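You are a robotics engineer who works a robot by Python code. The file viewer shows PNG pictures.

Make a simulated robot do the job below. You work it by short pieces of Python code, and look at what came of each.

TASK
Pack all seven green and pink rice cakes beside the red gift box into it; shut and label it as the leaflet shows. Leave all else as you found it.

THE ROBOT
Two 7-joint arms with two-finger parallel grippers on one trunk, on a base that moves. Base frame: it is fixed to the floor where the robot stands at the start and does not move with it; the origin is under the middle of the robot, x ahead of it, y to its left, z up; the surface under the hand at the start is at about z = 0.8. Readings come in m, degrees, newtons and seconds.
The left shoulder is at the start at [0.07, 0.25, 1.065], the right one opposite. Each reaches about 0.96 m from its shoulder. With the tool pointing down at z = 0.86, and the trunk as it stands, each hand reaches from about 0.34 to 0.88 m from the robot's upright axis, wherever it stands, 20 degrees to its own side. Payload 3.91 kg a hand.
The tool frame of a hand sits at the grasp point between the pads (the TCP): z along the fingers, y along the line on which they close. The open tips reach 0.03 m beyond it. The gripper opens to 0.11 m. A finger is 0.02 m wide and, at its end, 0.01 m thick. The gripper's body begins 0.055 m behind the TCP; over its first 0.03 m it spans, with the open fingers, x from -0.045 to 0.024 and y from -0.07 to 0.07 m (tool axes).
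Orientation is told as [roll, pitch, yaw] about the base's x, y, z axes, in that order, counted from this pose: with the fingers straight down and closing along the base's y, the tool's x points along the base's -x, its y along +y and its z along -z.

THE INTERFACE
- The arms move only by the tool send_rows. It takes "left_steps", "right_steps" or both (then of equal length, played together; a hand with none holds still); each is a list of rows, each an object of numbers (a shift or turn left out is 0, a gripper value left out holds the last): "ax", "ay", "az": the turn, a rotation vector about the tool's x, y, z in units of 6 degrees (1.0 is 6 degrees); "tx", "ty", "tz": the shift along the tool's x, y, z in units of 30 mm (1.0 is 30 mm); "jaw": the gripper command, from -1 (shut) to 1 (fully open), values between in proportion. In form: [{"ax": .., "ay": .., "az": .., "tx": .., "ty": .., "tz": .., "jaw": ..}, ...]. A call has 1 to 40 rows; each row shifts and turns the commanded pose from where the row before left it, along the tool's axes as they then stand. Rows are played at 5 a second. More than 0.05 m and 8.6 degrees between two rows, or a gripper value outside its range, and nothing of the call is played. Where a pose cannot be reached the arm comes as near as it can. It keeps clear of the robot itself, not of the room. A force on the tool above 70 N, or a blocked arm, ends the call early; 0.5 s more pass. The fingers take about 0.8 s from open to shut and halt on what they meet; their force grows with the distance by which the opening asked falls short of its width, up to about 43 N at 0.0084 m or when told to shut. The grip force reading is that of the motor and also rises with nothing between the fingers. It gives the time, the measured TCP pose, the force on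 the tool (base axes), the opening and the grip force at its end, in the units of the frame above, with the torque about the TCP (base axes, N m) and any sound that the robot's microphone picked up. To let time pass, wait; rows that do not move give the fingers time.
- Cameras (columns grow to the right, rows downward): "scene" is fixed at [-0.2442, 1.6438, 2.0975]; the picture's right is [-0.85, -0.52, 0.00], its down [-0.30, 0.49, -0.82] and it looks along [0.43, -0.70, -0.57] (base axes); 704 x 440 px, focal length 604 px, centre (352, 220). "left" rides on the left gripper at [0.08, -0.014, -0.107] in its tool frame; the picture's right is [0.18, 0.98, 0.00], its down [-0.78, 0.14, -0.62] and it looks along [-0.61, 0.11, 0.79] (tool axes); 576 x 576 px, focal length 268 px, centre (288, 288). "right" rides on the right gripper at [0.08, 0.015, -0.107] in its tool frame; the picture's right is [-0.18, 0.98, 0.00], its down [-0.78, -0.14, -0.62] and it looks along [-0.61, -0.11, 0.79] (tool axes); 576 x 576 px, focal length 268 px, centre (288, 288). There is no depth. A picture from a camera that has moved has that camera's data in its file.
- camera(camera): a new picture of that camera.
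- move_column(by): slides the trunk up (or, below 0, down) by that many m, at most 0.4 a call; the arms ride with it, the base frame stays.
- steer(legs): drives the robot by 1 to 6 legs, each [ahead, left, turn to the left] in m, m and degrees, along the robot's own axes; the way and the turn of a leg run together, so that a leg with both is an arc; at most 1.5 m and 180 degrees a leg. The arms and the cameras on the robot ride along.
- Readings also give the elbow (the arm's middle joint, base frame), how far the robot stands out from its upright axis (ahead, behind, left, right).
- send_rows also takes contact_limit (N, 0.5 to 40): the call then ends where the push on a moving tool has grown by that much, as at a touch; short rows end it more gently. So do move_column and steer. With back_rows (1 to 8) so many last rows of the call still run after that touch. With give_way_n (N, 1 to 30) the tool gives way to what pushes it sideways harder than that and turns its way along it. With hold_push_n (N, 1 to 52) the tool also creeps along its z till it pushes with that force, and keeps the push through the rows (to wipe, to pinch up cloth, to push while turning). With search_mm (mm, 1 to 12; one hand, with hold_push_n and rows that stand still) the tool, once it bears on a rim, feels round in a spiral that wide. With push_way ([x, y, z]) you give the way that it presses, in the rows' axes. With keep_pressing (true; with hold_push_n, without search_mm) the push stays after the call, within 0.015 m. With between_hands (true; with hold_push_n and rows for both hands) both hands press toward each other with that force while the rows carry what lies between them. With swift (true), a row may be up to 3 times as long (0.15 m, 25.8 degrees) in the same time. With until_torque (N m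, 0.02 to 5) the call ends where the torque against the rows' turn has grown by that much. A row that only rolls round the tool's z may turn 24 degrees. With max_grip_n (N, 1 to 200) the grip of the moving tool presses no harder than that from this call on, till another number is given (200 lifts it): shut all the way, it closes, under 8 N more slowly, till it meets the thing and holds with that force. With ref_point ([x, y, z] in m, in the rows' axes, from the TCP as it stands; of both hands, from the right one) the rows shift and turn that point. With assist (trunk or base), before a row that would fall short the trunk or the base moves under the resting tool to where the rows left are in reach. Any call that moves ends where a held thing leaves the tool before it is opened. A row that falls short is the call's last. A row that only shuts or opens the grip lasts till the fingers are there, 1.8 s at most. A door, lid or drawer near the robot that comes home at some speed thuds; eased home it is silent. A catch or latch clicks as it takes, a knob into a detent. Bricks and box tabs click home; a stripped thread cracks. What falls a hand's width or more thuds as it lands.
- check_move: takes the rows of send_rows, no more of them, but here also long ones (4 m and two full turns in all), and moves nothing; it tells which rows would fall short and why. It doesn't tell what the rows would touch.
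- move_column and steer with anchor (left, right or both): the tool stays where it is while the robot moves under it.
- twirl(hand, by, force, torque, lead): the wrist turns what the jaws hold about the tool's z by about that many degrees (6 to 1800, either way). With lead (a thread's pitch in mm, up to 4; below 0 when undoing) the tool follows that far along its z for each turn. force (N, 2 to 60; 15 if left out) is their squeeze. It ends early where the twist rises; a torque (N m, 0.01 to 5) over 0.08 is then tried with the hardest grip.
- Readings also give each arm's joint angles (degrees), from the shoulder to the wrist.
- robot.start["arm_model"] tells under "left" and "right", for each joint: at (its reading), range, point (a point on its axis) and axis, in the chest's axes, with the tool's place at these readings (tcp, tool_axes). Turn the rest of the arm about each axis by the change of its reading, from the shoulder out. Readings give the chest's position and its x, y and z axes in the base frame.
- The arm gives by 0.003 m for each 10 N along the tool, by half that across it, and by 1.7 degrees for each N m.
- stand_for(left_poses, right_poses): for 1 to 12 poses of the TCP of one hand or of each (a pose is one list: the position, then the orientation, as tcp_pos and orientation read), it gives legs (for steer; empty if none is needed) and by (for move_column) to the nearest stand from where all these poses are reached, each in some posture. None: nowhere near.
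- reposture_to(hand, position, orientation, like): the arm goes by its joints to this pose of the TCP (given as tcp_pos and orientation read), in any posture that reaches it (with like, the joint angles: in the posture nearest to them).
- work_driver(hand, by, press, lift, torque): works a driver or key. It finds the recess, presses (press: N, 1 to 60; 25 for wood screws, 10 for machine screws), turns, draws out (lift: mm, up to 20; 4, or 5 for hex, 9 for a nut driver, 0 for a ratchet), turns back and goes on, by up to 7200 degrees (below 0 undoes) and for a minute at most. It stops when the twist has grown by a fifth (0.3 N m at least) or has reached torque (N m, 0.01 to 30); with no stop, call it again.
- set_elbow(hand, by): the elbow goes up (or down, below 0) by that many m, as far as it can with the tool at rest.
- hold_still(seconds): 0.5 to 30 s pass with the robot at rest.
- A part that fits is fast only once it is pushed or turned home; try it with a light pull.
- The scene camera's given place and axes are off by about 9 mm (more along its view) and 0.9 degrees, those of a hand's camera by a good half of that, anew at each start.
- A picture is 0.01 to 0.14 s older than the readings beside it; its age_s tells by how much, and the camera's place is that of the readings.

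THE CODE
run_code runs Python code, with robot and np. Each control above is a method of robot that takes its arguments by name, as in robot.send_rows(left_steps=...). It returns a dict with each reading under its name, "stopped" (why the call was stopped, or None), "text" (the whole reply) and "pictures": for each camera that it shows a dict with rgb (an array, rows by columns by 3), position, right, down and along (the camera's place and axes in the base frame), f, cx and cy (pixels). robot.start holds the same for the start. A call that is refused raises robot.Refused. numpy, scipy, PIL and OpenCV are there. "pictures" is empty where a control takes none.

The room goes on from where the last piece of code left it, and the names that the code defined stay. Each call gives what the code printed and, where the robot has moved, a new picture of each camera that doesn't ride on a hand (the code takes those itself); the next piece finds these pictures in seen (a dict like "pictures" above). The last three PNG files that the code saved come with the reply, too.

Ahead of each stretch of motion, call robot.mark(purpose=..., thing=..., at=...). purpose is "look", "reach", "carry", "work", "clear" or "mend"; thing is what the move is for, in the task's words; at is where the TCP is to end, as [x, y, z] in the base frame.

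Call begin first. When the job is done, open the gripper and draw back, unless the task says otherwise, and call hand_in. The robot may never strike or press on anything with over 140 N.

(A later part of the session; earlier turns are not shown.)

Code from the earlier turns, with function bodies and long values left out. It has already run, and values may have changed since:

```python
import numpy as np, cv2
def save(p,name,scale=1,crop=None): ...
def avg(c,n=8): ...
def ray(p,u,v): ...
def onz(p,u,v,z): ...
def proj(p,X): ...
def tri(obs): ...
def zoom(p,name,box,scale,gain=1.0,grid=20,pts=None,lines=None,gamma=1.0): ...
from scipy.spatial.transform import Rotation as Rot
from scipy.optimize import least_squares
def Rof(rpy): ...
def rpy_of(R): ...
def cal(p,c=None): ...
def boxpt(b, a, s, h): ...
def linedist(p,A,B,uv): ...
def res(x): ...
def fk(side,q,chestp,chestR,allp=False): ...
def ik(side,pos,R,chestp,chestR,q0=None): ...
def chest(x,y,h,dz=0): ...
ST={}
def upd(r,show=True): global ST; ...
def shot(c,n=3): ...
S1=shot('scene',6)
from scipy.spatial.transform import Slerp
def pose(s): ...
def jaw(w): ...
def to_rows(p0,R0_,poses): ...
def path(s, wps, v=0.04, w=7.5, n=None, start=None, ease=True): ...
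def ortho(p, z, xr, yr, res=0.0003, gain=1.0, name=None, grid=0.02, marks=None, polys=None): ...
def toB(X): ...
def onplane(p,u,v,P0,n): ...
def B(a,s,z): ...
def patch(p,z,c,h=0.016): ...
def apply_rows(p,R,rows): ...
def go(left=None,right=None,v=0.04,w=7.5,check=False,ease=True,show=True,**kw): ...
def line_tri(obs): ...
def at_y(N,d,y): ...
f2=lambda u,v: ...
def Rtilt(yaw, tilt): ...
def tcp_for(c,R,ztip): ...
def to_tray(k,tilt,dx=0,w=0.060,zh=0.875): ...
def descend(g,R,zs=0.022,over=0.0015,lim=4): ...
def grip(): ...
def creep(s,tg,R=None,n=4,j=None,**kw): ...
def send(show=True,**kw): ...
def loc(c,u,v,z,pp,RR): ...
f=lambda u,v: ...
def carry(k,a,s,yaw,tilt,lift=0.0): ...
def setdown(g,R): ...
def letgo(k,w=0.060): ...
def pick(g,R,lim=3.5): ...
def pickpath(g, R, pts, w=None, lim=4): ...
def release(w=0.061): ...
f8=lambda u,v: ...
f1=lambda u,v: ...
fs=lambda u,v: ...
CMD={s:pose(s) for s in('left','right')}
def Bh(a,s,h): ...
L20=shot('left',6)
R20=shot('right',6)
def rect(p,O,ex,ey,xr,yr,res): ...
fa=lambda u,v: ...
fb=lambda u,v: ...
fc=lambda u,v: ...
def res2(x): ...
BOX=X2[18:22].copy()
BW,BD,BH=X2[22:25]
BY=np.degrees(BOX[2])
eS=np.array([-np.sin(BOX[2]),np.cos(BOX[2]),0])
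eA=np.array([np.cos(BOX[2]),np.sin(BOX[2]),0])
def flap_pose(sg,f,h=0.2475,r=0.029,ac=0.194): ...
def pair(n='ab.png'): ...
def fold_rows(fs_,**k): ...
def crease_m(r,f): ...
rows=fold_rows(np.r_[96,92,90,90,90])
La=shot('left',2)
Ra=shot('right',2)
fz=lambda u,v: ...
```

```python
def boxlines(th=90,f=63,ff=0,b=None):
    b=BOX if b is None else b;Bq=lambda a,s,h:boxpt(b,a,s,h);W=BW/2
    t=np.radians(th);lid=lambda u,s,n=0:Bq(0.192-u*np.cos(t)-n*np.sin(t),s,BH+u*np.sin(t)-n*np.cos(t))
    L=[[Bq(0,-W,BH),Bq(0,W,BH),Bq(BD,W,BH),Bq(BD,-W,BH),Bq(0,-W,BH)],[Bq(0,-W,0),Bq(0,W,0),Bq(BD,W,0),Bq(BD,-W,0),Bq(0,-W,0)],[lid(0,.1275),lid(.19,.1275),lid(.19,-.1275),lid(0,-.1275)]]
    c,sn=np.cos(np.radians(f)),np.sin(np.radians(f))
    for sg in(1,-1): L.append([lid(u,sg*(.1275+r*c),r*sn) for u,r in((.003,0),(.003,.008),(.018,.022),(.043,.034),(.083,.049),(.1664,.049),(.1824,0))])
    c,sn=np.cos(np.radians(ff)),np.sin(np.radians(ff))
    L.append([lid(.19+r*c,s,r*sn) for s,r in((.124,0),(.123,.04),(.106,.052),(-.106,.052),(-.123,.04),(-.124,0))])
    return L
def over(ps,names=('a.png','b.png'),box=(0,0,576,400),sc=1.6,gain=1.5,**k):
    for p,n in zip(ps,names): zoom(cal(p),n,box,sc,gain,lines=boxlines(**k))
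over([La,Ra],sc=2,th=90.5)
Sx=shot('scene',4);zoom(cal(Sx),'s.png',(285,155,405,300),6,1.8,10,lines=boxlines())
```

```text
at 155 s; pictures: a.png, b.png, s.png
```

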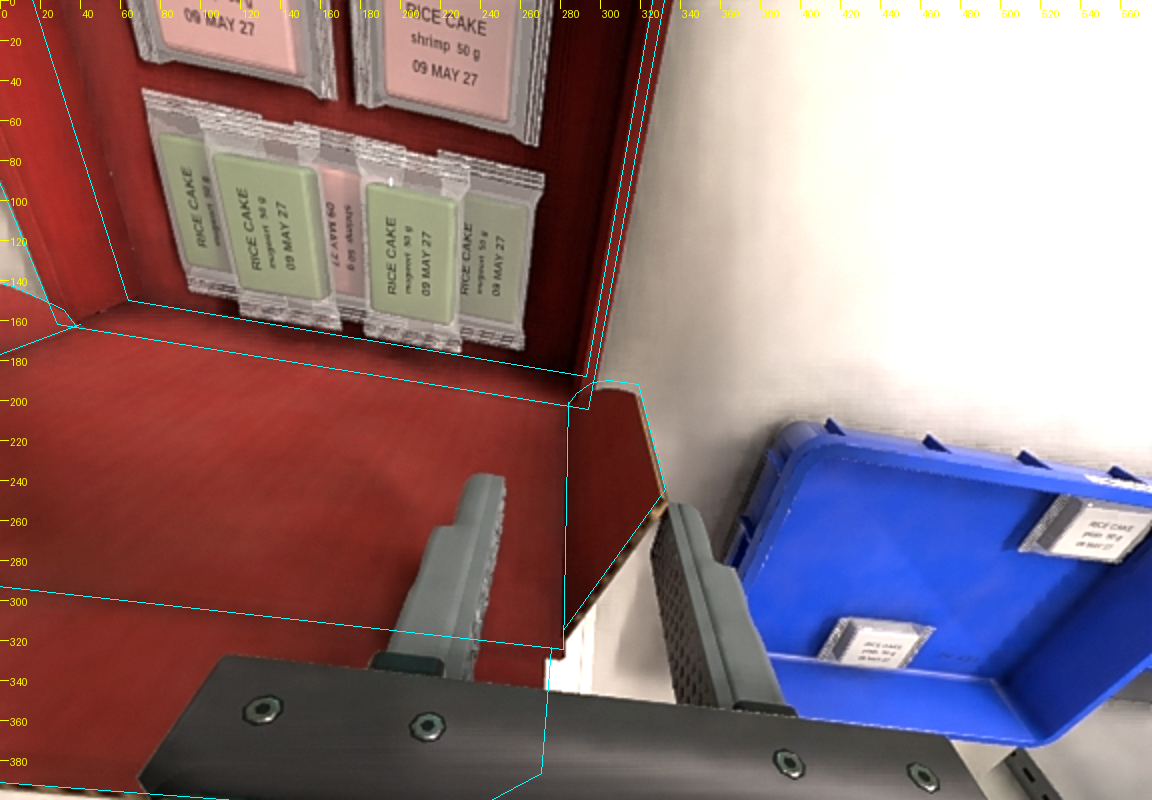

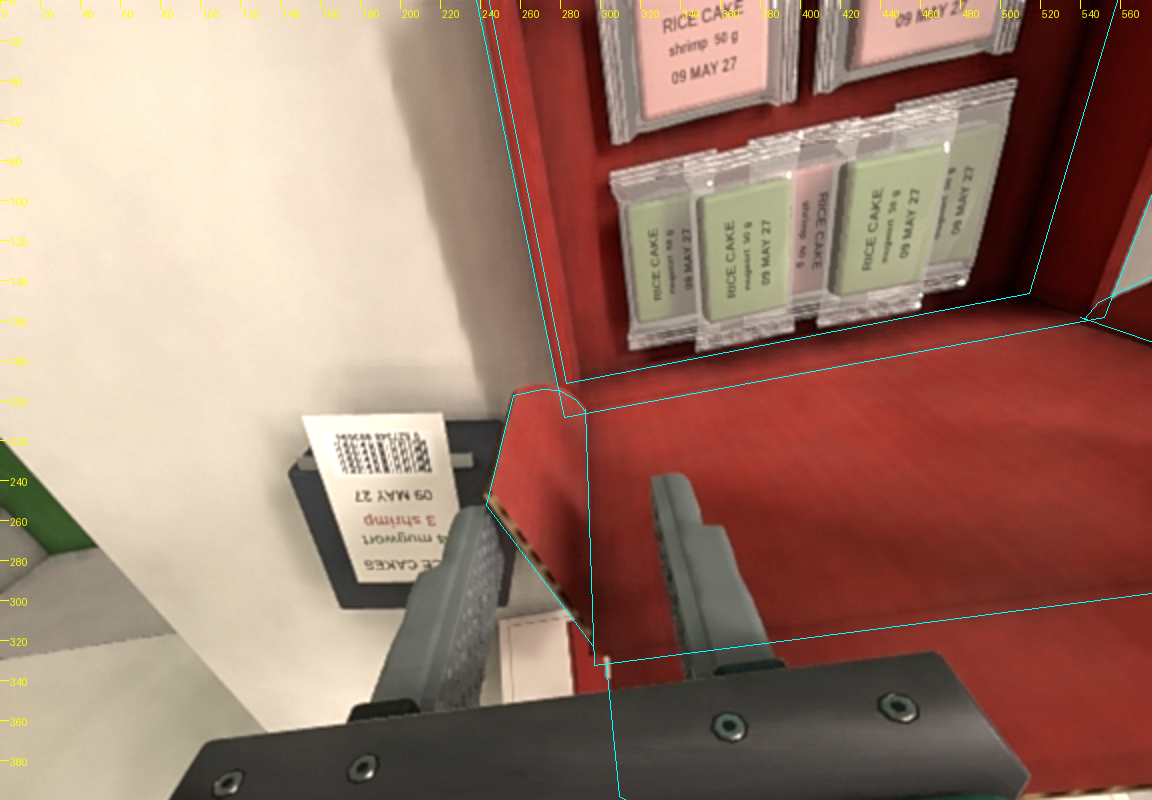

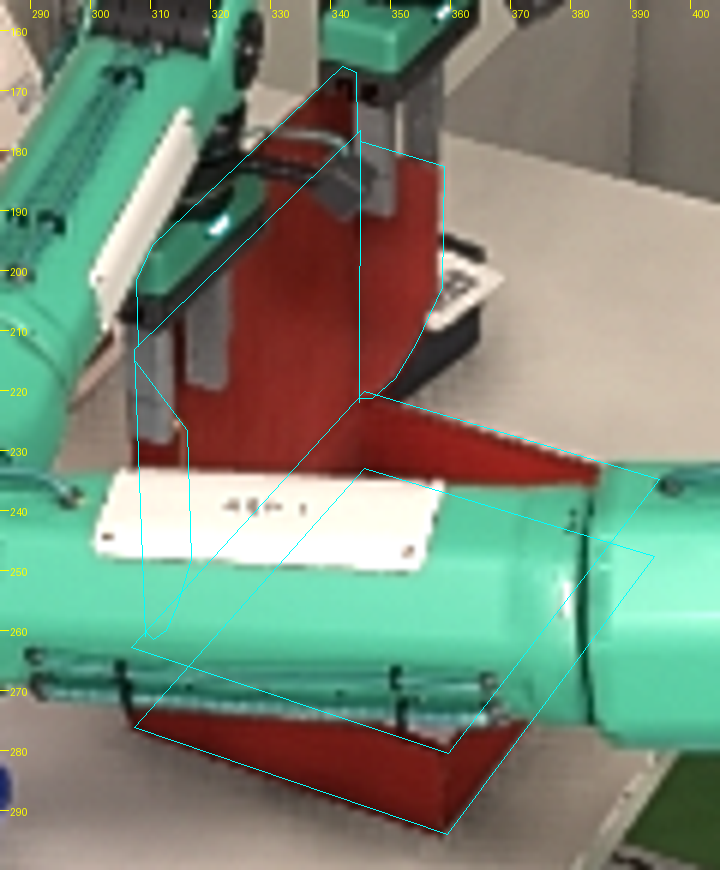

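```python
from scipy.spatial import ConvexHull
from scipy.ndimage import map_coordinates
def redness(p):
    a=p['rgb'].astype(float);return (a[...,0]-a[...,1])/(a[...,0]+a[...,1]+20)
def fitbox(ps,b0=None,rng=7,verbose=True,hh=None):
    b=(BOX if b0 is None else b0).copy();hh=BH if hh is None else hh
    C=[(a,s,h) for a in(0,BD) for s in(-BW/2,BW/2) for h in(0,hh)]
    for it in range(3):
        obs=[]
        for p in ps:
            c=cal(p);rd=redness(p);lum=p['rgb'].astype(float)
            X=np.array([boxpt(b,*q) for q in C])
            if ((X-c['position'])@c['along']).min()<0.02: continue
            uv=proj(c,X);hv=ConvexHull(uv).vertices;cen=uv.mean(0)
            for i in range(len(hv)):
                A,B_=np.array(C[hv[i]]),np.array(C[hv[(i+1)%len(hv)]])
                d=uv[hv[(i+1)%len(hv)]]-uv[hv[i]];Ln=np.linalg.norm(d);n=np.array([d[1],-d[0]])/Ln
                if n@(uv[hv[i]]-cen)<0: n=-n
                for t in np.linspace(.06,.94,max(3,min(20,int(Ln/6)))):
                    q=A+(B_-A)*t;m=proj(c,boxpt(b,*q))
                    if not(9<m[0]<rd.shape[1]-9 and 9<m[1]<rd.shape[0]-9): continue
                    k=np.arange(-rng,rng+.01,.25);pts=m+k[:,None]*n;co=[pts[:,1]-.5,pts[:,0]-.5]
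                    pr=map_coordinates(rd,co,order=1);g_=map_coordinates(lum[...,1],co,order=1)
                    if pr[:4].mean()<0.22 or not(0.0<pr[-4:].mean()<0.12) or g_[-4:].mean()<70: continue
                    gr=np.gradient(g_);j=np.argmax(np.convolve(gr,np.ones(5),'same'))
                    if gr[j]<2: continue
                    lo,hi=max(j-4,0),min(j+5,len(k));kk=(k[lo:hi]*gr[lo:hi]).sum()/gr[lo:hi].sum()
                    obs.append((c,q,m+kk*n,n))
        def f(x):
            bb=np.r_[x,b[3]];return np.r_[[(proj(c,boxpt(bb,*q))-m)@n for c,q,m,n in obs],(x-BOX[:3])*[30,30,5]]
        s=least_squares(f,b[:3],loss='soft_l1',x_scale=[.001,.001,.01]);b[:3]=s.x
    if verbose: print('box',b,np.degrees(b[2]),'n',len(obs),'rms',np.sqrt(np.mean(s.fun**2)).round(2))
    return b
fitbox([L20,R20]);fitbox([L20,R20,S1],rng=4);b=fitbox([La,Ra,Sx],rng=5)
def setbox(b):
    global BOX,BY,eS,eA
    BOX=b.copy();BY=np.degrees(BOX[2]);eS=np.array([-np.sin(BOX[2]),np.cos(BOX[2]),0]);eA=np.array([np.cos(BOX[2]),np.sin(BOX[2]),0])
for nm,p,rootuv in(('L',La,(287,590)),('R',Ra,(335,585))):
    BOXo=BOX.copy();setbox(b);print(toB(onz(cal(p),*fz(*rootuv),BOX[3]+BH+0.1824)));setbox(BOXo)
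```

```text
box [0.4831 0.2204 0.0622 0.8007] 3.5626887166046504 n 70 rms 1.41
box [0.4827 0.2205 0.0632 0.8007] 3.6221303227845074 n 90 rms 1.01
box [0.4816 0.2239 0.0461 0.8007] 2.6436056808815454 n 25 rms 0.62
[0.1935 0.1275 0.2395]
[ 0.1911 -0.128   0.2395]
at 155 s; pictures: none, as the robot has not moved
```

```python
setbox(b)
AH=0.1925
def RB(): return Rot.from_euler('z',BOX[2]).as_matrix()
def lidframe(th):
    t=np.radians(th);return np.array([AH,0,BH]),np.array([-np.cos(t),0,np.sin(t)]),np.array([-np.sin(t),0,-np.cos(t)])
def boxpts(xr,yr,zr,n=(3,2,8)):
    return np.array(np.meshgrid(np.linspace(*xr,n[0]),np.linspace(*yr,n[1]),np.linspace(*zr,n[2]))).reshape(3,-1).T
def finger(w,sy): 
    return np.vstack([boxpts((-.01,.01),(w/2,w/2+.01),(.003,.03)),boxpts((-.01,.01),(w/2,w/2+.0145),(-.042,.003)),boxpts((-.014,.014),(w/2,w/2+.02),(-.055,-.042),(3,2,2))])*[1,sy,1]
BODY=boxpts((-.045,.024),(-.07,.07),(-.085,-.055),(8,15,2))
def vR(sg,pitch,lam=18,gam=35):
    return Rot.from_euler('y',-pitch,degrees=True).as_matrix()@Rot.from_euler('x',-lam*sg,degrees=True).as_matrix()@Rof([0,0,-sg*(90+gam)])
def vpose(sg,th,f=96,uB=.145,rB=.033,pitch=None,gap=0.0,w=None,ff=57,info=False,**k):
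    pitch=(90-th)*.4 if pitch is None else pitch
    R=vR(sg,pitch,**k);O,U,N=lidframe(th);S_=np.array([0,sg,0.]);fr=np.radians(f)
    fd=S_*np.cos(fr)+N*np.sin(fr);fn=S_*np.sin(fr)-N*np.cos(fr)
    Cp=O+U*uB+S_*.1275+fd*rB+fn*.0015
    def place(w):
        FB=finger(w,-sg)@R.T;tipB=FB[finger(w,-sg)[:,2]>.029];return Cp-tipB[np.argmin(tipB@fn)]
    def gapA(w):
        X=finger(w,sg)@R.T+place(w)-O;m=(X@U<.19);return -(X[m]@N).max()-.0015
    if w is None:
        from scipy.optimize import brentq
        w=brentq(lambda w:gapA(w)-gap,0.005,0.2)
    T=place(w)
    if info:
        XA=finger(w,sg)@R.T+T-O;XB=finger(w,-sg)@R.T+T-O;XD=BODY@R.T+T-O;i=np.argmax(np.where(XA@U<.19,XA@N,-9))
        fl=np.array([U*u+S_*s_ for u in np.linspace(0,.19,20) for s_ in np.linspace(0,.1275,14)]+[U*(.19+r*np.cos(np.radians(ff)))+N*r*np.sin(np.radians(ff))+S_*s_ for r in np.linspace(0,.052,8) for s_ in np.linspace(0,.124,14)])
        dist=lambda X,Y:np.sqrt(((X[:,None]-Y[None])**2).sum(-1)).min()
        cre=np.array([U*u+S_*.1275 for u in np.linspace(0,.19,60)])
        print('th %d w %.3f A(u,s) %.3f %.3f  B minh %.3f Bcrease %.4f body %.3f'%(th,w,XA[i]@U,XA[i]@S_,XB[:,2].min(),dist(XB,cre),dist(XD,fl)),T)
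    return Bh(*T),RB()@R,w
for th in(90,80,70,60,50,40,30,22,14): vpose(1,th,info=True)
for th in(90,60,40,30,22,14): vpose(1,th,info=True,pitch=(90-th)*.2,uB=.15,rB=.03)
vpose(1,90,f=58,info=True,gap=0.004)
```

```text
th 90 w 0.042 A(u,s) 0.152 0.103  B minh 0.138 Bcrease 0.0255 body 0.016 [0.1825 0.1311 0.2319]
th 80 w 0.041 A(u,s) 0.149 0.103  B minh 0.130 Bcrease 0.0260 body 0.018 [0.1554 0.1313 0.2254]
th 70 w 0.041 A(u,s) 0.145 0.103  B minh 0.119 Bcrease 0.0266 body 0.019 [0.1302 0.1314 0.2146]
th 60 w 0.041 A(u,s) 0.142 0.103  B minh 0.103 Bcrease 0.0228 body 0.023 [0.1074 0.1313 0.1999]
th 50 w 0.042 A(u,s) 0.138 0.103  B minh 0.084 Bcrease 0.0191 body 0.026 [0.0879 0.1311 0.1819]
th 40 w 0.043 A(u,s) 0.134 0.102  B minh 0.063 Bcrease 0.0164 body 0.031 [0.072  0.1308 0.1611]
th 30 w 0.045 A(u,s) 0.130 0.101  B minh 0.039 Bcrease 0.0142 body 0.032 [0.0603 0.1303 0.1383]
th 22 w 0.047 A(u,s) 0.126 0.100  B minh 0.018 Bcrease 0.0131 body 0.032 [0.0541 0.1298 0.1191]
th 14 w 0.049 A(u,s) 0.122 0.099  B minh -0.003 Bcrease 0.0119 body 0.032 [0.0508 0.1292 0.0995]
th 90 w 0.038 A(u,s) 0.157 0.105  B minh 0.143 Bcrease 0.0232 body 0.021 [0.184  0.1324 0.2365]
th 60 w 0.038 A(u,s) 0.143 0.105  B minh 0.108 Bcrease 0.0175 body 0.032 [0.1098 0.1324 0.2035]
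th 40 w 0.042 A(u,s) 0.133 0.103  B minh 0.067 Bcrease 0.0121 body 0.037 [0.0759 0.1313 0.1639]
th 30 w 0.046 A(u,s) 0.127 0.101  B minh 0.043 Bcrease 0.0108 body 0.038 [0.0655 0.1303 0.1407]
th 22 w 0.051 A(u,s) 0.121 0.098  B minh 0.023 Bcrease 0.0097 body 0.039 [0.0608 0.1291 0.1214]
th 14 w 0.057 A(u,s) 0.114 0.095  B minh 0.001 Bcrease 0.0091 body 0.041 [0.0596 0.1274 0.1019]
th 90 w 0.040 A(u,s) 0.159 0.127  B minh 0.138 Bcrease 0.0330 body 0.024 [0.1874 0.1524 0.2317]
at 155 s; pictures: none, as the robot has not moved
```

```python
def ffpose(th,f,r=0.061,s=-0.04):
    O,U,N=lidframe(th);fd=U*np.cos(np.radians(f))+N*np.sin(np.radians(f))
    T=O+U*.19+fd*r+[0,s,0]
    return Bh(*T),RB()@Rot.from_euler('y',-(90-(th-f)),degrees=True).as_matrix()@Rof([0,0,90])
pe,Re,we=vpose(1,90,f=50,w=0.05,rB=0.04)
pl,Rl=CMD['left'];pr,Rr=CMD['right']
g0,R0g=ffpose(90,0)
wl=[(pl+[0,0,.035],None,None,.7),(pl+eS*.03+[0,0,.075],Rof([0,0,BY-25]),0.05),(pe+[0,0,.105],Re)]
wr=[(pr+[0,0,.035],None,None,.7),(pr+eS*.015+[0,0,.09],Rof([0,0,BY+25]),0.026),(g0+[0,0,.036],R0g)]
go(left=wl,right=wr,check=True)
robot.mark(purpose='reach',thing='front flap of the gift box lid',at=list(map(float,g0)))
go(left=wl,right=wr)
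La=shot('left',2);Ra=shot('right',2);over([La,Ra],box=(0,0,576,440),sc=1.8,th=90)
print(ST['left_joint angles'],ST['right_joint angles'])
```

```text
every row is in reach
t 159.1 stopped: None
left [0.6707, 0.3864, 1.1416] [10.5, -14.5, -123.9] F [0.1, 0.2, 0.0] T [0.0, 0.01, 0.02] open 0.0499 grip 0.0
right [0.6753, 0.1935, 1.1472] [-0.1, 0.0, 92.8] F [-0.7, 0.5, -0.7] T [-0.03, -0.01, 0.0] open 0.0261 grip 0.0
[85.7, 25.1, -70.8, 97.5, 94.0, -90.8, -54.3] [93.0, 40.0, -78.2, 103.8, 95.3, -102.7, -24.2]
at 159 s; pictures: scene, a.png, b.png
```

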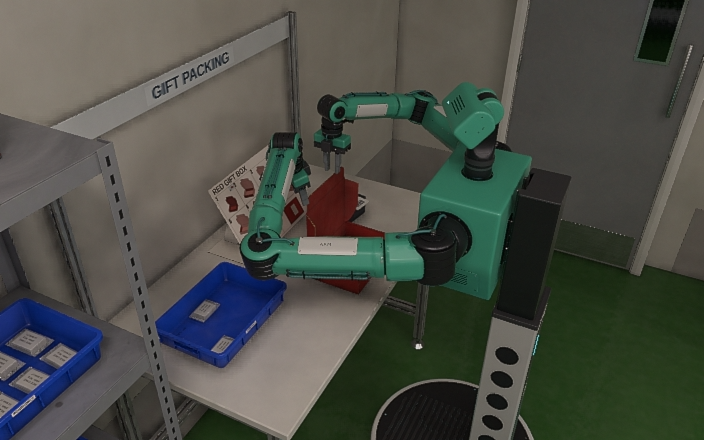

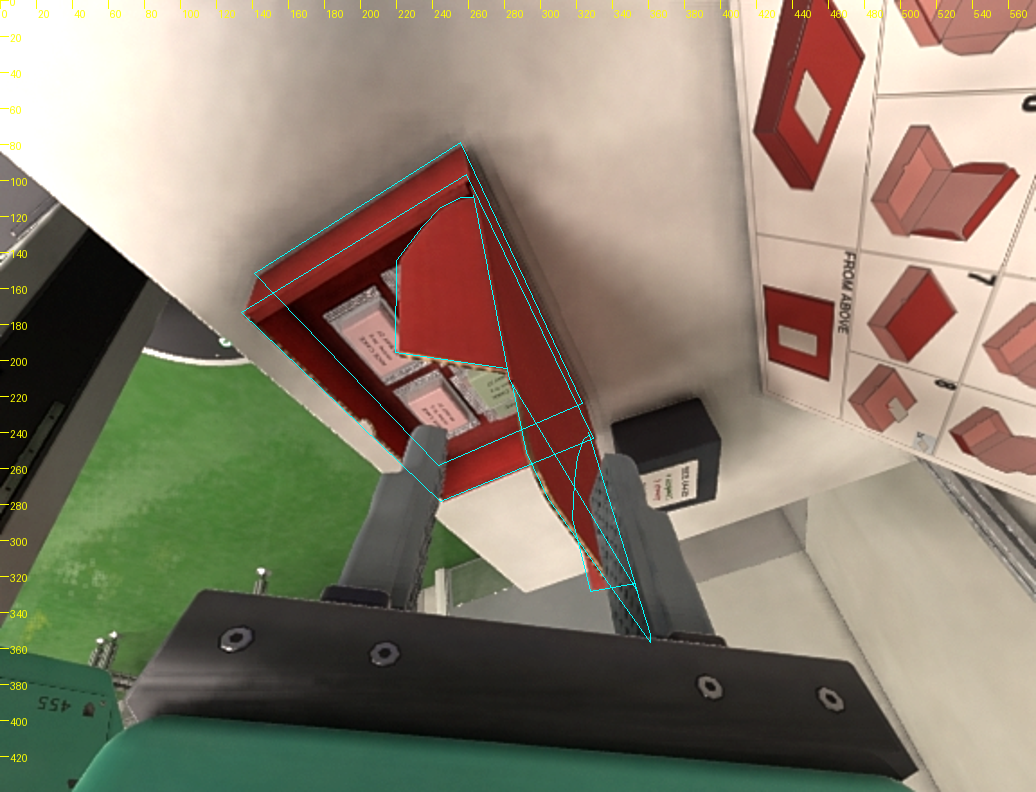

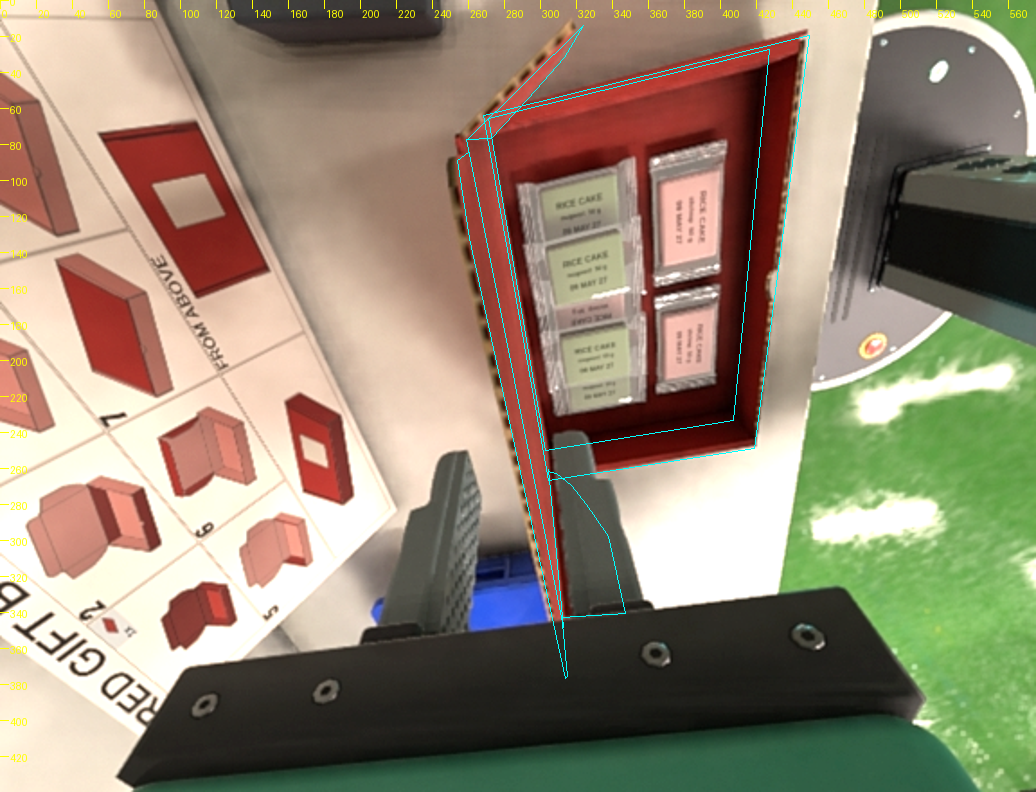

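```python
b=fitbox([La,Ra],rng=4)
ffs=np.r_[2,7,np.arange(15,112,9.3),116,120]
def ffseq(ffs,lean=30): return [(*ffpose(90.5+lean*f/120,f),None) for f in ffs]
g0,R0g=ffpose(90.5,0)
rows=to_rows(*CMD['right'],[(g0,R0g,None)]+ffseq(ffs))
print(robot.check_move(right_steps=rows)['text'])
cp=np.array(ST['chest position']);cR=np.array(ST['chest axes']).T
q=np.array(ST['right_joint angles'])
for p_,R_,_ in ffseq(ffs)[::2]:
    q,e=ik('right',p_,R_,cp,cR,q);pts=fk('right',q,cp,cR,True)[2];print(q.round(0),round(e,1),pts[3].round(2),pts[5].round(2))
```

```text
box [0.4827 0.221  0.0541 0.8007] 3.098347857037387 n 67 rms 0.7
every row is in reach
[ 90.  40. -80. 105.  91. -99. -24.] 0.0 [ 0.52 -0.14  1.24] [0.67 0.19 1.3 ]
[ 90.  43. -81. 111.  83. -95. -21.] 0.0 [ 0.51 -0.15  1.24] [0.64 0.19 1.29]
[ 88.  45. -82. 119.  69. -90. -16.] 0.0 [ 0.5  -0.17  1.23] [0.6  0.19 1.27]
[ 86.  47. -84. 125.  51. -86. -11.] 0.0 [ 0.49 -0.18  1.21] [0.56 0.19 1.24]
[ 81.  48. -88. 129.  30. -84.  -5.] 0.0 [ 0.49 -0.18  1.19] [0.54 0.19 1.19]
[ 76.  48. -93. 130.   7. -83.   1.] 0.0 [ 0.48 -0.18  1.16] [0.52 0.19 1.13]
[ 70.  47. -98. 127. -16. -83.   8.] 0.0 [ 0.48 -0.18  1.14] [0.52 0.19 1.07]
[  67.   46. -101.  122.  -30.  -83.   13.] 0.0 [ 0.48 -0.17  1.12] [0.52 0.19 1.02]
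at 159 s; pictures: scene
```

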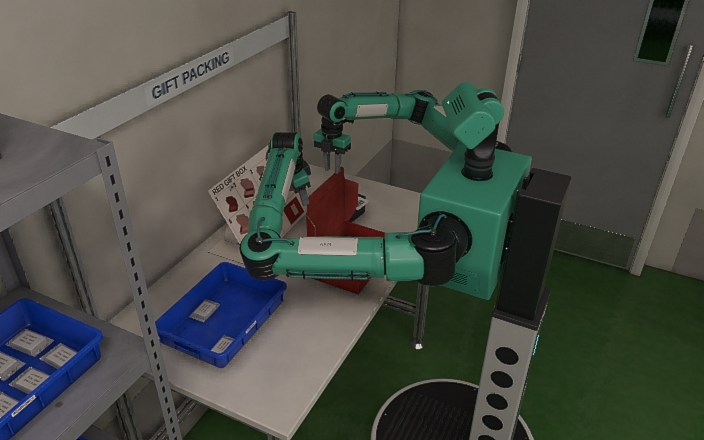

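```python
setbox(np.array([0.4824,0.222,np.radians(2.9),0.8007]));AH=0.192
g0,R0g=ffpose(90.5,0)
go(right=[(g0+[0,0,.014],R0g,0.016),(g0,R0g,None,0.5)],v=0.02,contact_limit=3)
if not ST['stopped']:
    send(right_steps=[dict(jaw=jaw(0.001))],max_grip_n=200)
    if 0.0012<ST['right_opening']<0.004:
        robot.mark(purpose='work',thing='front flap of the gift box lid',at=list(map(float,ffpose(120.5,120)[0])))
        send(right_steps=to_rows(*CMD['right'],ffseq(ffs)))
La=shot('left',2);Ra=shot('right',2);over([La,Ra],box=(0,0,576,440),sc=1.8,th=120.5,ff=120)
```

```text
t 161.0 stopped: None
left [0.6715, 0.3847, 1.1405] [10.5, -14.4, -123.7] F [0.4, -0.8, -0.4] T [-0.02, 0.01, -0.01] open 0.0499 grip 0.1
right [0.6782, 0.193, 1.111] [0.6, 0.2, 92.8] F [0.3, -0.6, 0.0] T [-0.01, 0.03, 0.02] open 0.016 grip 0.0
t 162.0 stopped: None
left [0.6715, 0.3848, 1.1405] [10.5, -14.4, -123.7] F [-0.3, 0.3, -0.5] T [0.0, 0.0, 0.0] open 0.0499 grip 0.1
right [0.6788, 0.1921, 1.1115] [0.5, 0.1, 92.9] F [-0.5, -0.2, 0.1] T [0.0, -0.06, 0.11] open 0.002 grip 42.9
t 165.3 stopped: None
left [0.6712, 0.3847, 1.1405] [10.5, -14.4, -123.7] F [0.3, -0.5, 0.0] T [0.01, 0.02, 0.0] open 0.0499 grip 0.1
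right [0.7121, 0.1927, 1.0306] [-90.9, -0.2, 92.9] F [2.5, -0.3, 12.3] T [-0.06, -0.59, 0.03] open 0.002 grip 43.3
  !! off aim right [ 0.0005 -0.0009  0.0085]
at 165 s; pictures: scene, a.png, b.png
```

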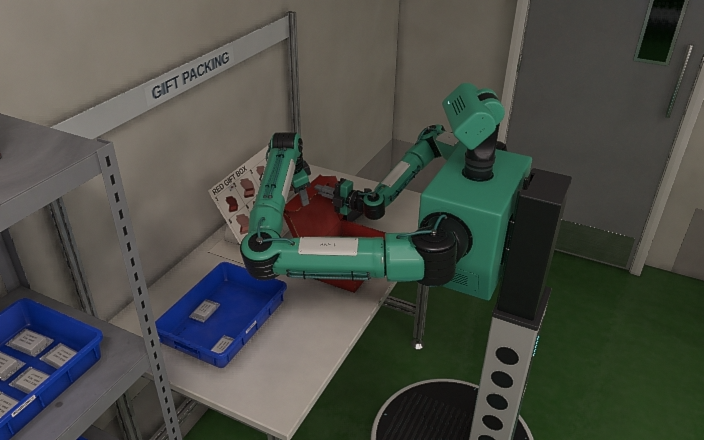

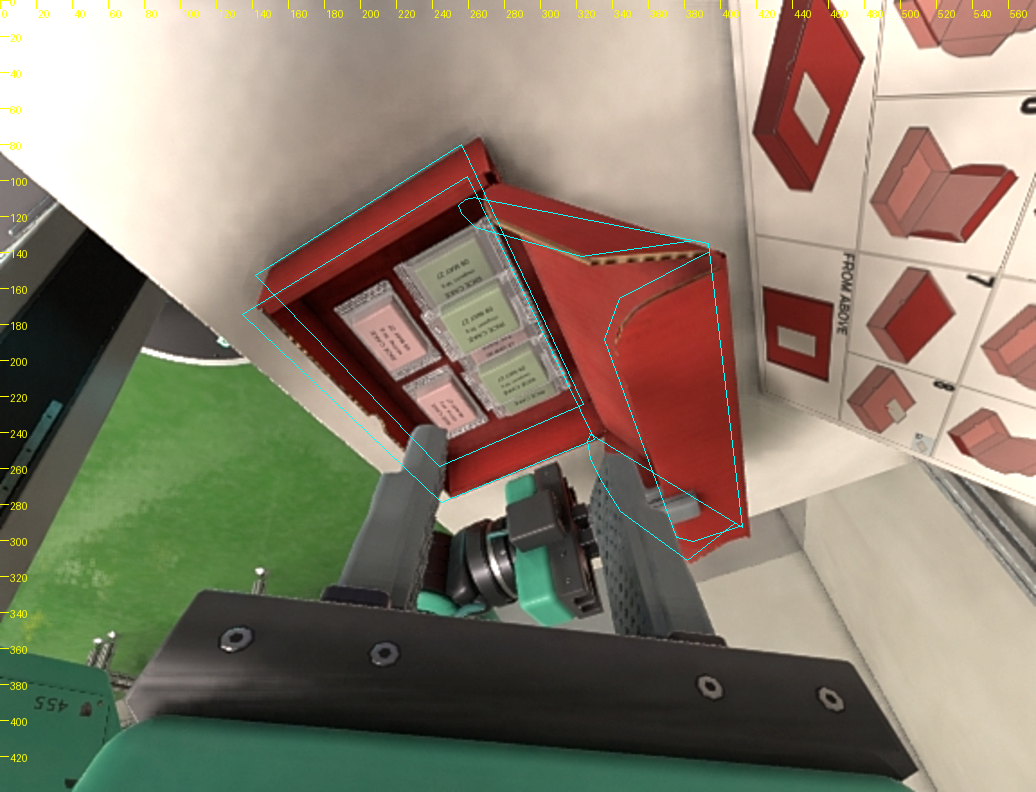

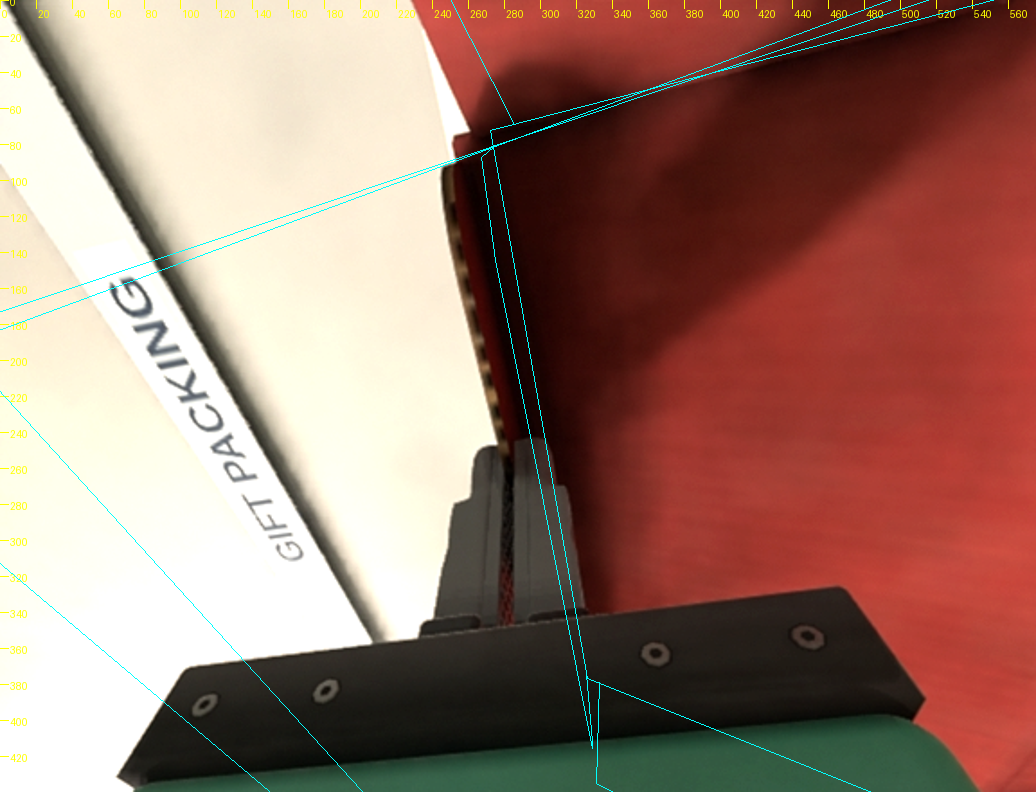

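```python
Sx=shot('scene',4)
b=fitbox([La,Sx],b0=BOX+[0.009,0,0,0],rng=6)
setbox(b)
X=toB(pose('right')[0]+pose('right')[1][:,2]*0.061);print('crease',X,np.degrees(np.arctan2(X[2]-BH,AH-X[0])),np.hypot(X[2]-BH,AH-X[0]))
th=np.degrees(np.arctan2(X[2]-BH,AH-X[0]))
zoom(cal(La),'a.png',(120,60,440,330),3.5,1.5,lines=boxlines(th=th,ff=th+0.9))
zoom(cal(Sx),'s.png',(275,155,405,300),6,1.8,10,lines=boxlines(th=th,ff=th+.9))
```

```text
box [0.4966 0.2215 0.0469 0.8007] 2.68753429934177 n 32 rms 0.87
crease [ 0.2749 -0.0387  0.2309] 115.51184705724476 0.19250607727140853
at 165 s; pictures: a.png, s.png
```

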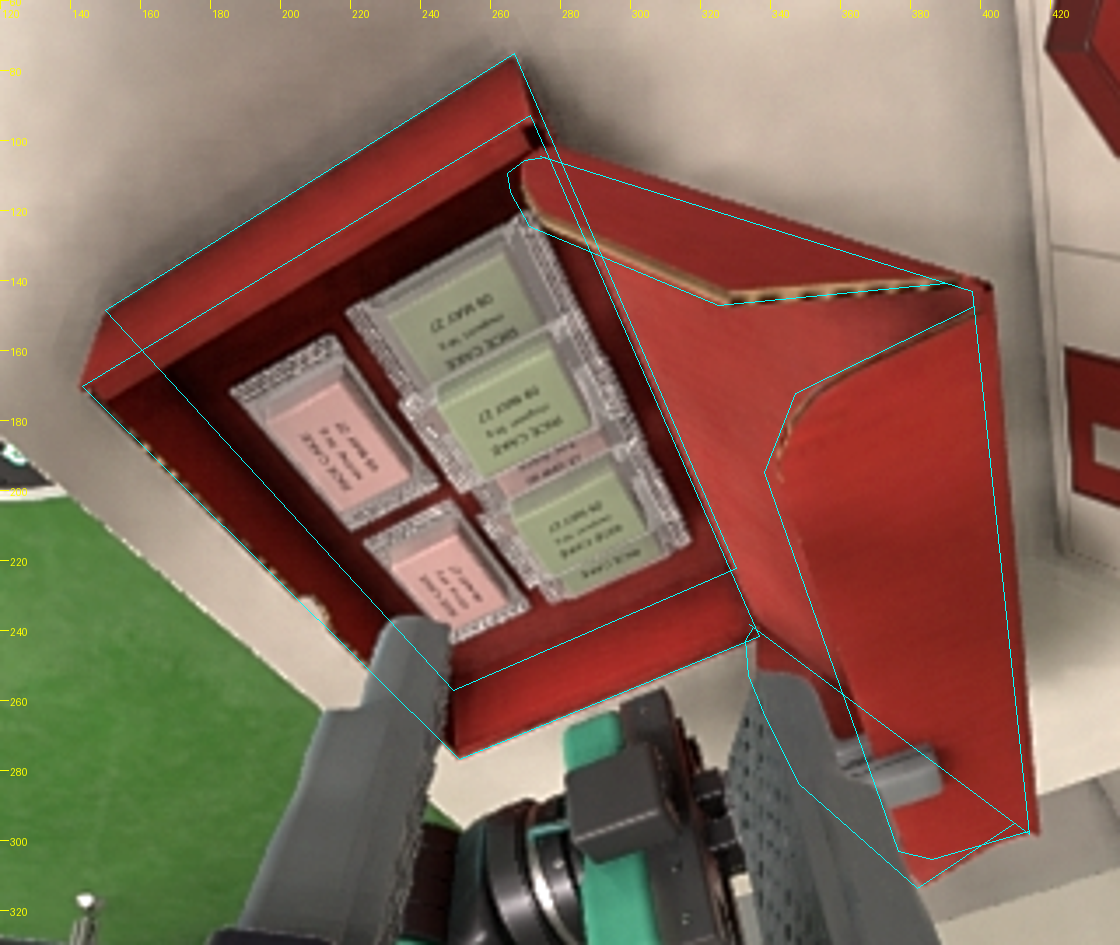

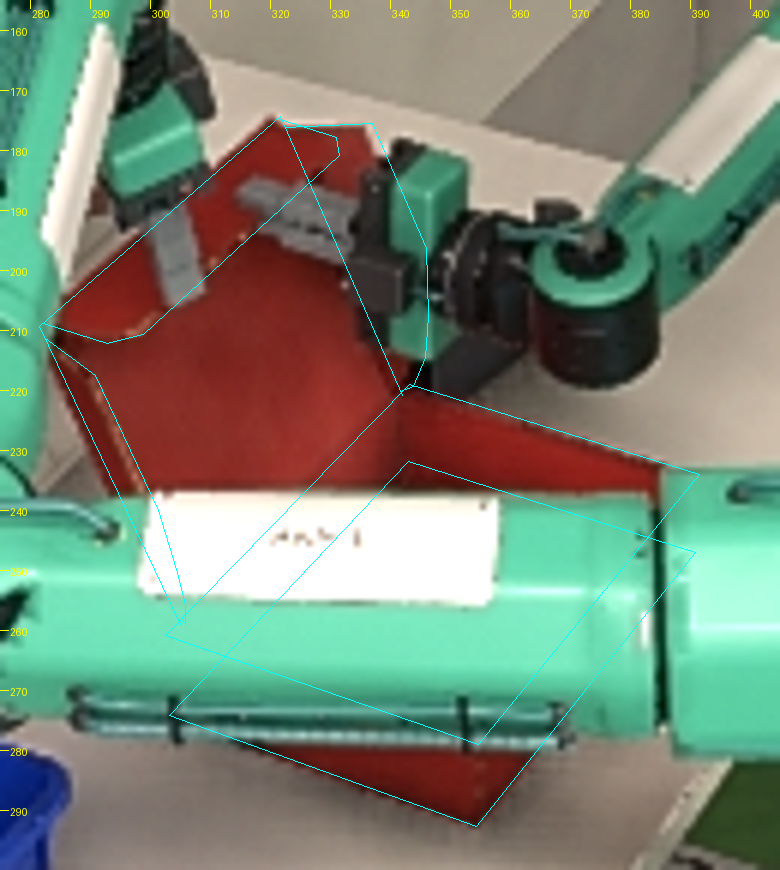

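```python
def ffpose2(th,f,Lc,r=0.061,s=-0.0387):
    O,U,N=lidframe(th);fd=U*np.cos(np.radians(f))+N*np.sin(np.radians(f))
    return Bh(*(O+U*Lc+fd*r+[0,s,0])),RB()@Rot.from_euler('y',-(90-(th-f)),degrees=True).as_matrix()@Rof([0,0,90.2])
seq=[(113.5,116,.1905),(109,115,.1905),(104,111,.1905),(99,104,.1905),(95,94,.1905),(92.5,84,.1905),(91.5,75,.1905),(91,67,.1905),(91,61,.1905),(91,59,.1905)]
r=send(right_steps=to_rows(*CMD['right'],[(*ffpose2(*q),None) for q in seq]))
robot.mark(purpose='clear',thing='front flap of the gift box lid',at=list(map(float,CMD['right'][0]-CMD['right'][1][:,2]*0.04)))
r=send(right_steps=[dict(jaw=jaw(0.03))])
La=shot('left',2);Ra=shot('right',2);over([La,Ra],box=(0,0,576,440),sc=1.8,th=91,ff=59)
```

```text
t 167.8 stopped: None
left [0.6716, 0.3846, 1.1405] [10.5, -14.4, -123.7] F [0.0, 0.3, 0.5] T [-0.02, 0.0, -0.02] open 0.0499 grip 0.0
right [0.6413, 0.1895, 1.0829] [-58.1, 0.1, 92.5] F [1.3, -1.7, 0.5] T [0.02, 0.01, 0.02] open 0.002 grip 42.6
t 168.3 stopped: None
left [0.6714, 0.3846, 1.1406] [10.5, -14.4, -123.7] F [0.3, -0.2, -1.1] T [0.0, -0.03, 0.0] open 0.0499 grip 0.0
right [0.641, 0.1895, 1.0829] [-58.1, -0.1, 92.6] F [-0.3, -0.1, 0.3] T [0.0, 0.01, 0.0] open 0.0295 grip 0.3
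at 168 s; pictures: scene, a.png, b.png
```

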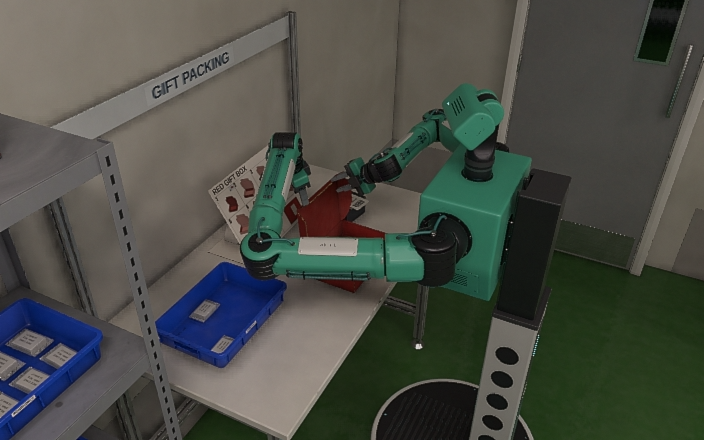

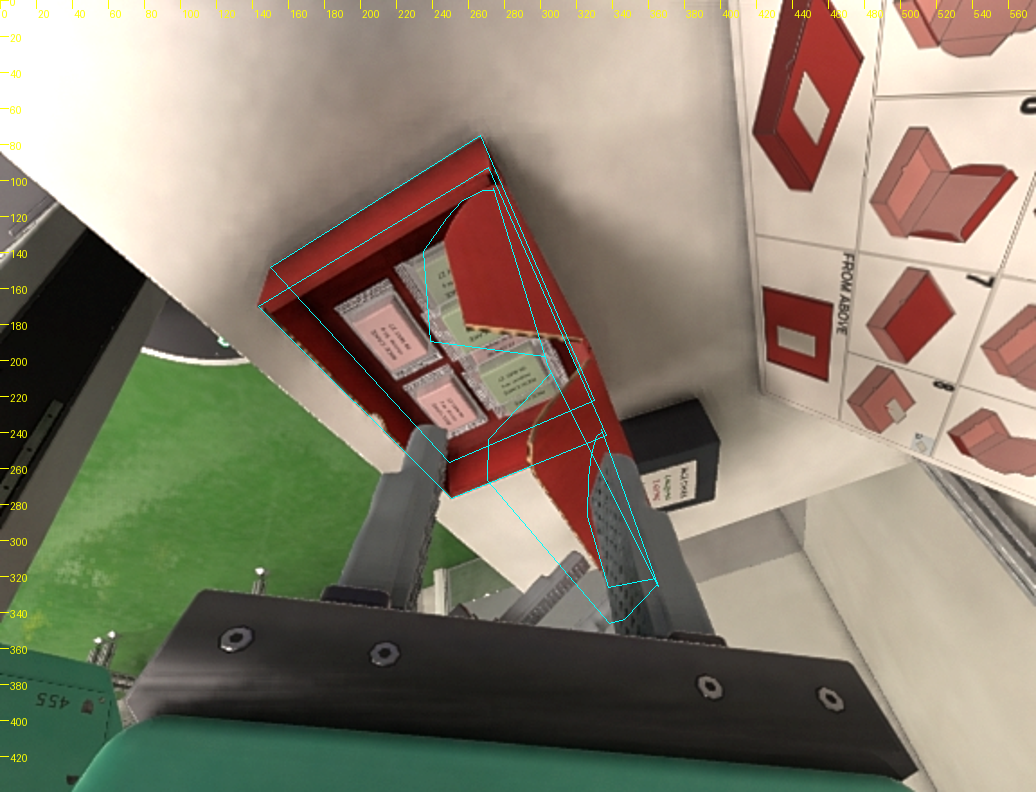

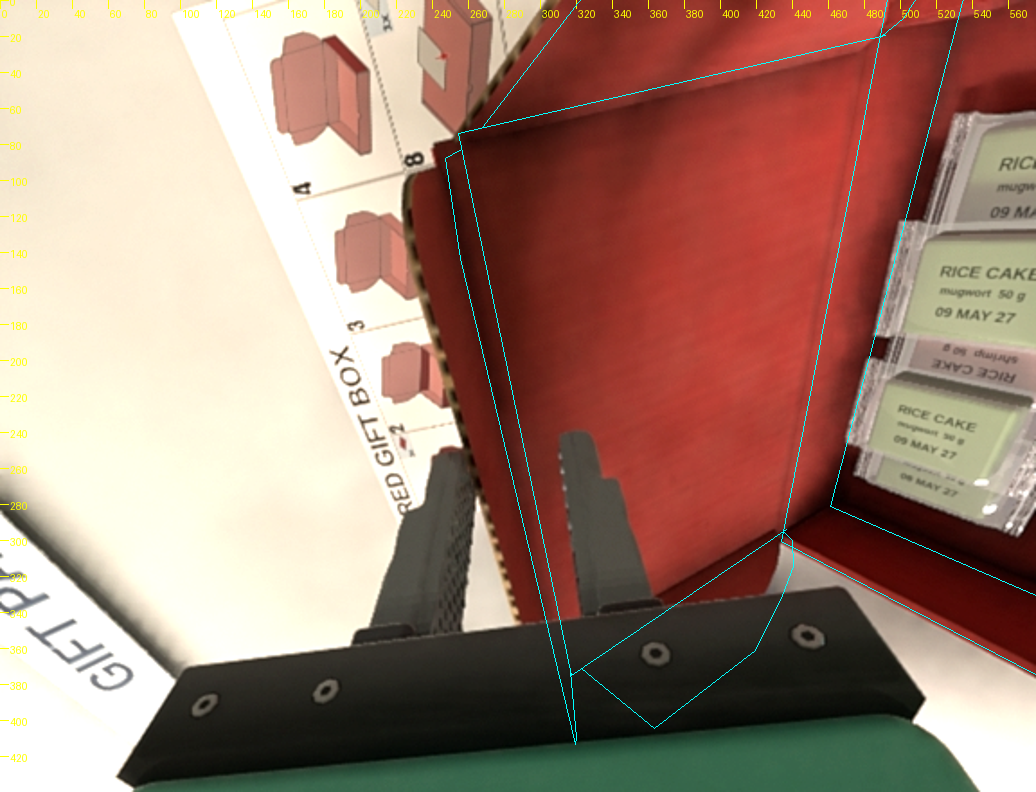

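```python
pr,Rr=CMD['right']
per,Rer,_=vpose(-1,97,f=50,w=0.05,rB=0.04,pitch=0)
pel,Rel,_=vpose(1,97,f=50,w=0.05,rB=0.04,pitch=0)
Rm=Slerp([0,1],Rot.from_matrix([Rr,Rer]))
wr=[(pr-Rr[:,2]*0.025,Rr,None,.6),(pr+eS*-0.04+eA*-0.015+[0,0,.045],Rm(.35).as_matrix(),0.05),(per+eA*-0.02+[0,0,.085],Rm(.85).as_matrix()),(per+[0,0,.065],Rer)]
wl=[(pel+[0,0,.065],Rel,0.05)]
go(left=wl,right=wr,check=True)
robot.mark(purpose='reach',thing='side flaps of the gift box lid',at=list(map(float,per)))
go(left=wl,right=wr)
La=shot('left',3);Ra=shot('right',3);b=fitbox([La,Ra],rng=4);setbox(b);over([La,Ra],box=(100,40,476,380),sc=3,th=98,ff=55)
```

```text
every row is in reach
t 172.0 stopped: None
left [0.7034, 0.3835, 1.1055] [10.5, -14.4, -123.7] F [0.0, -0.1, 0.1] T [-0.02, -0.01, -0.03] open 0.0499 grip 0.1
right [0.7189, 0.0792, 1.104] [-10.8, -14.9, 129.1] F [-0.3, 0.1, 0.5] T [0.04, -0.02, 0.0] open 0.0497 grip 0.0
box [0.497  0.2224 0.0339 0.8007] 1.941960132328062 n 43 rms 0.8
at 172 s; pictures: scene, a.png, b.png
```

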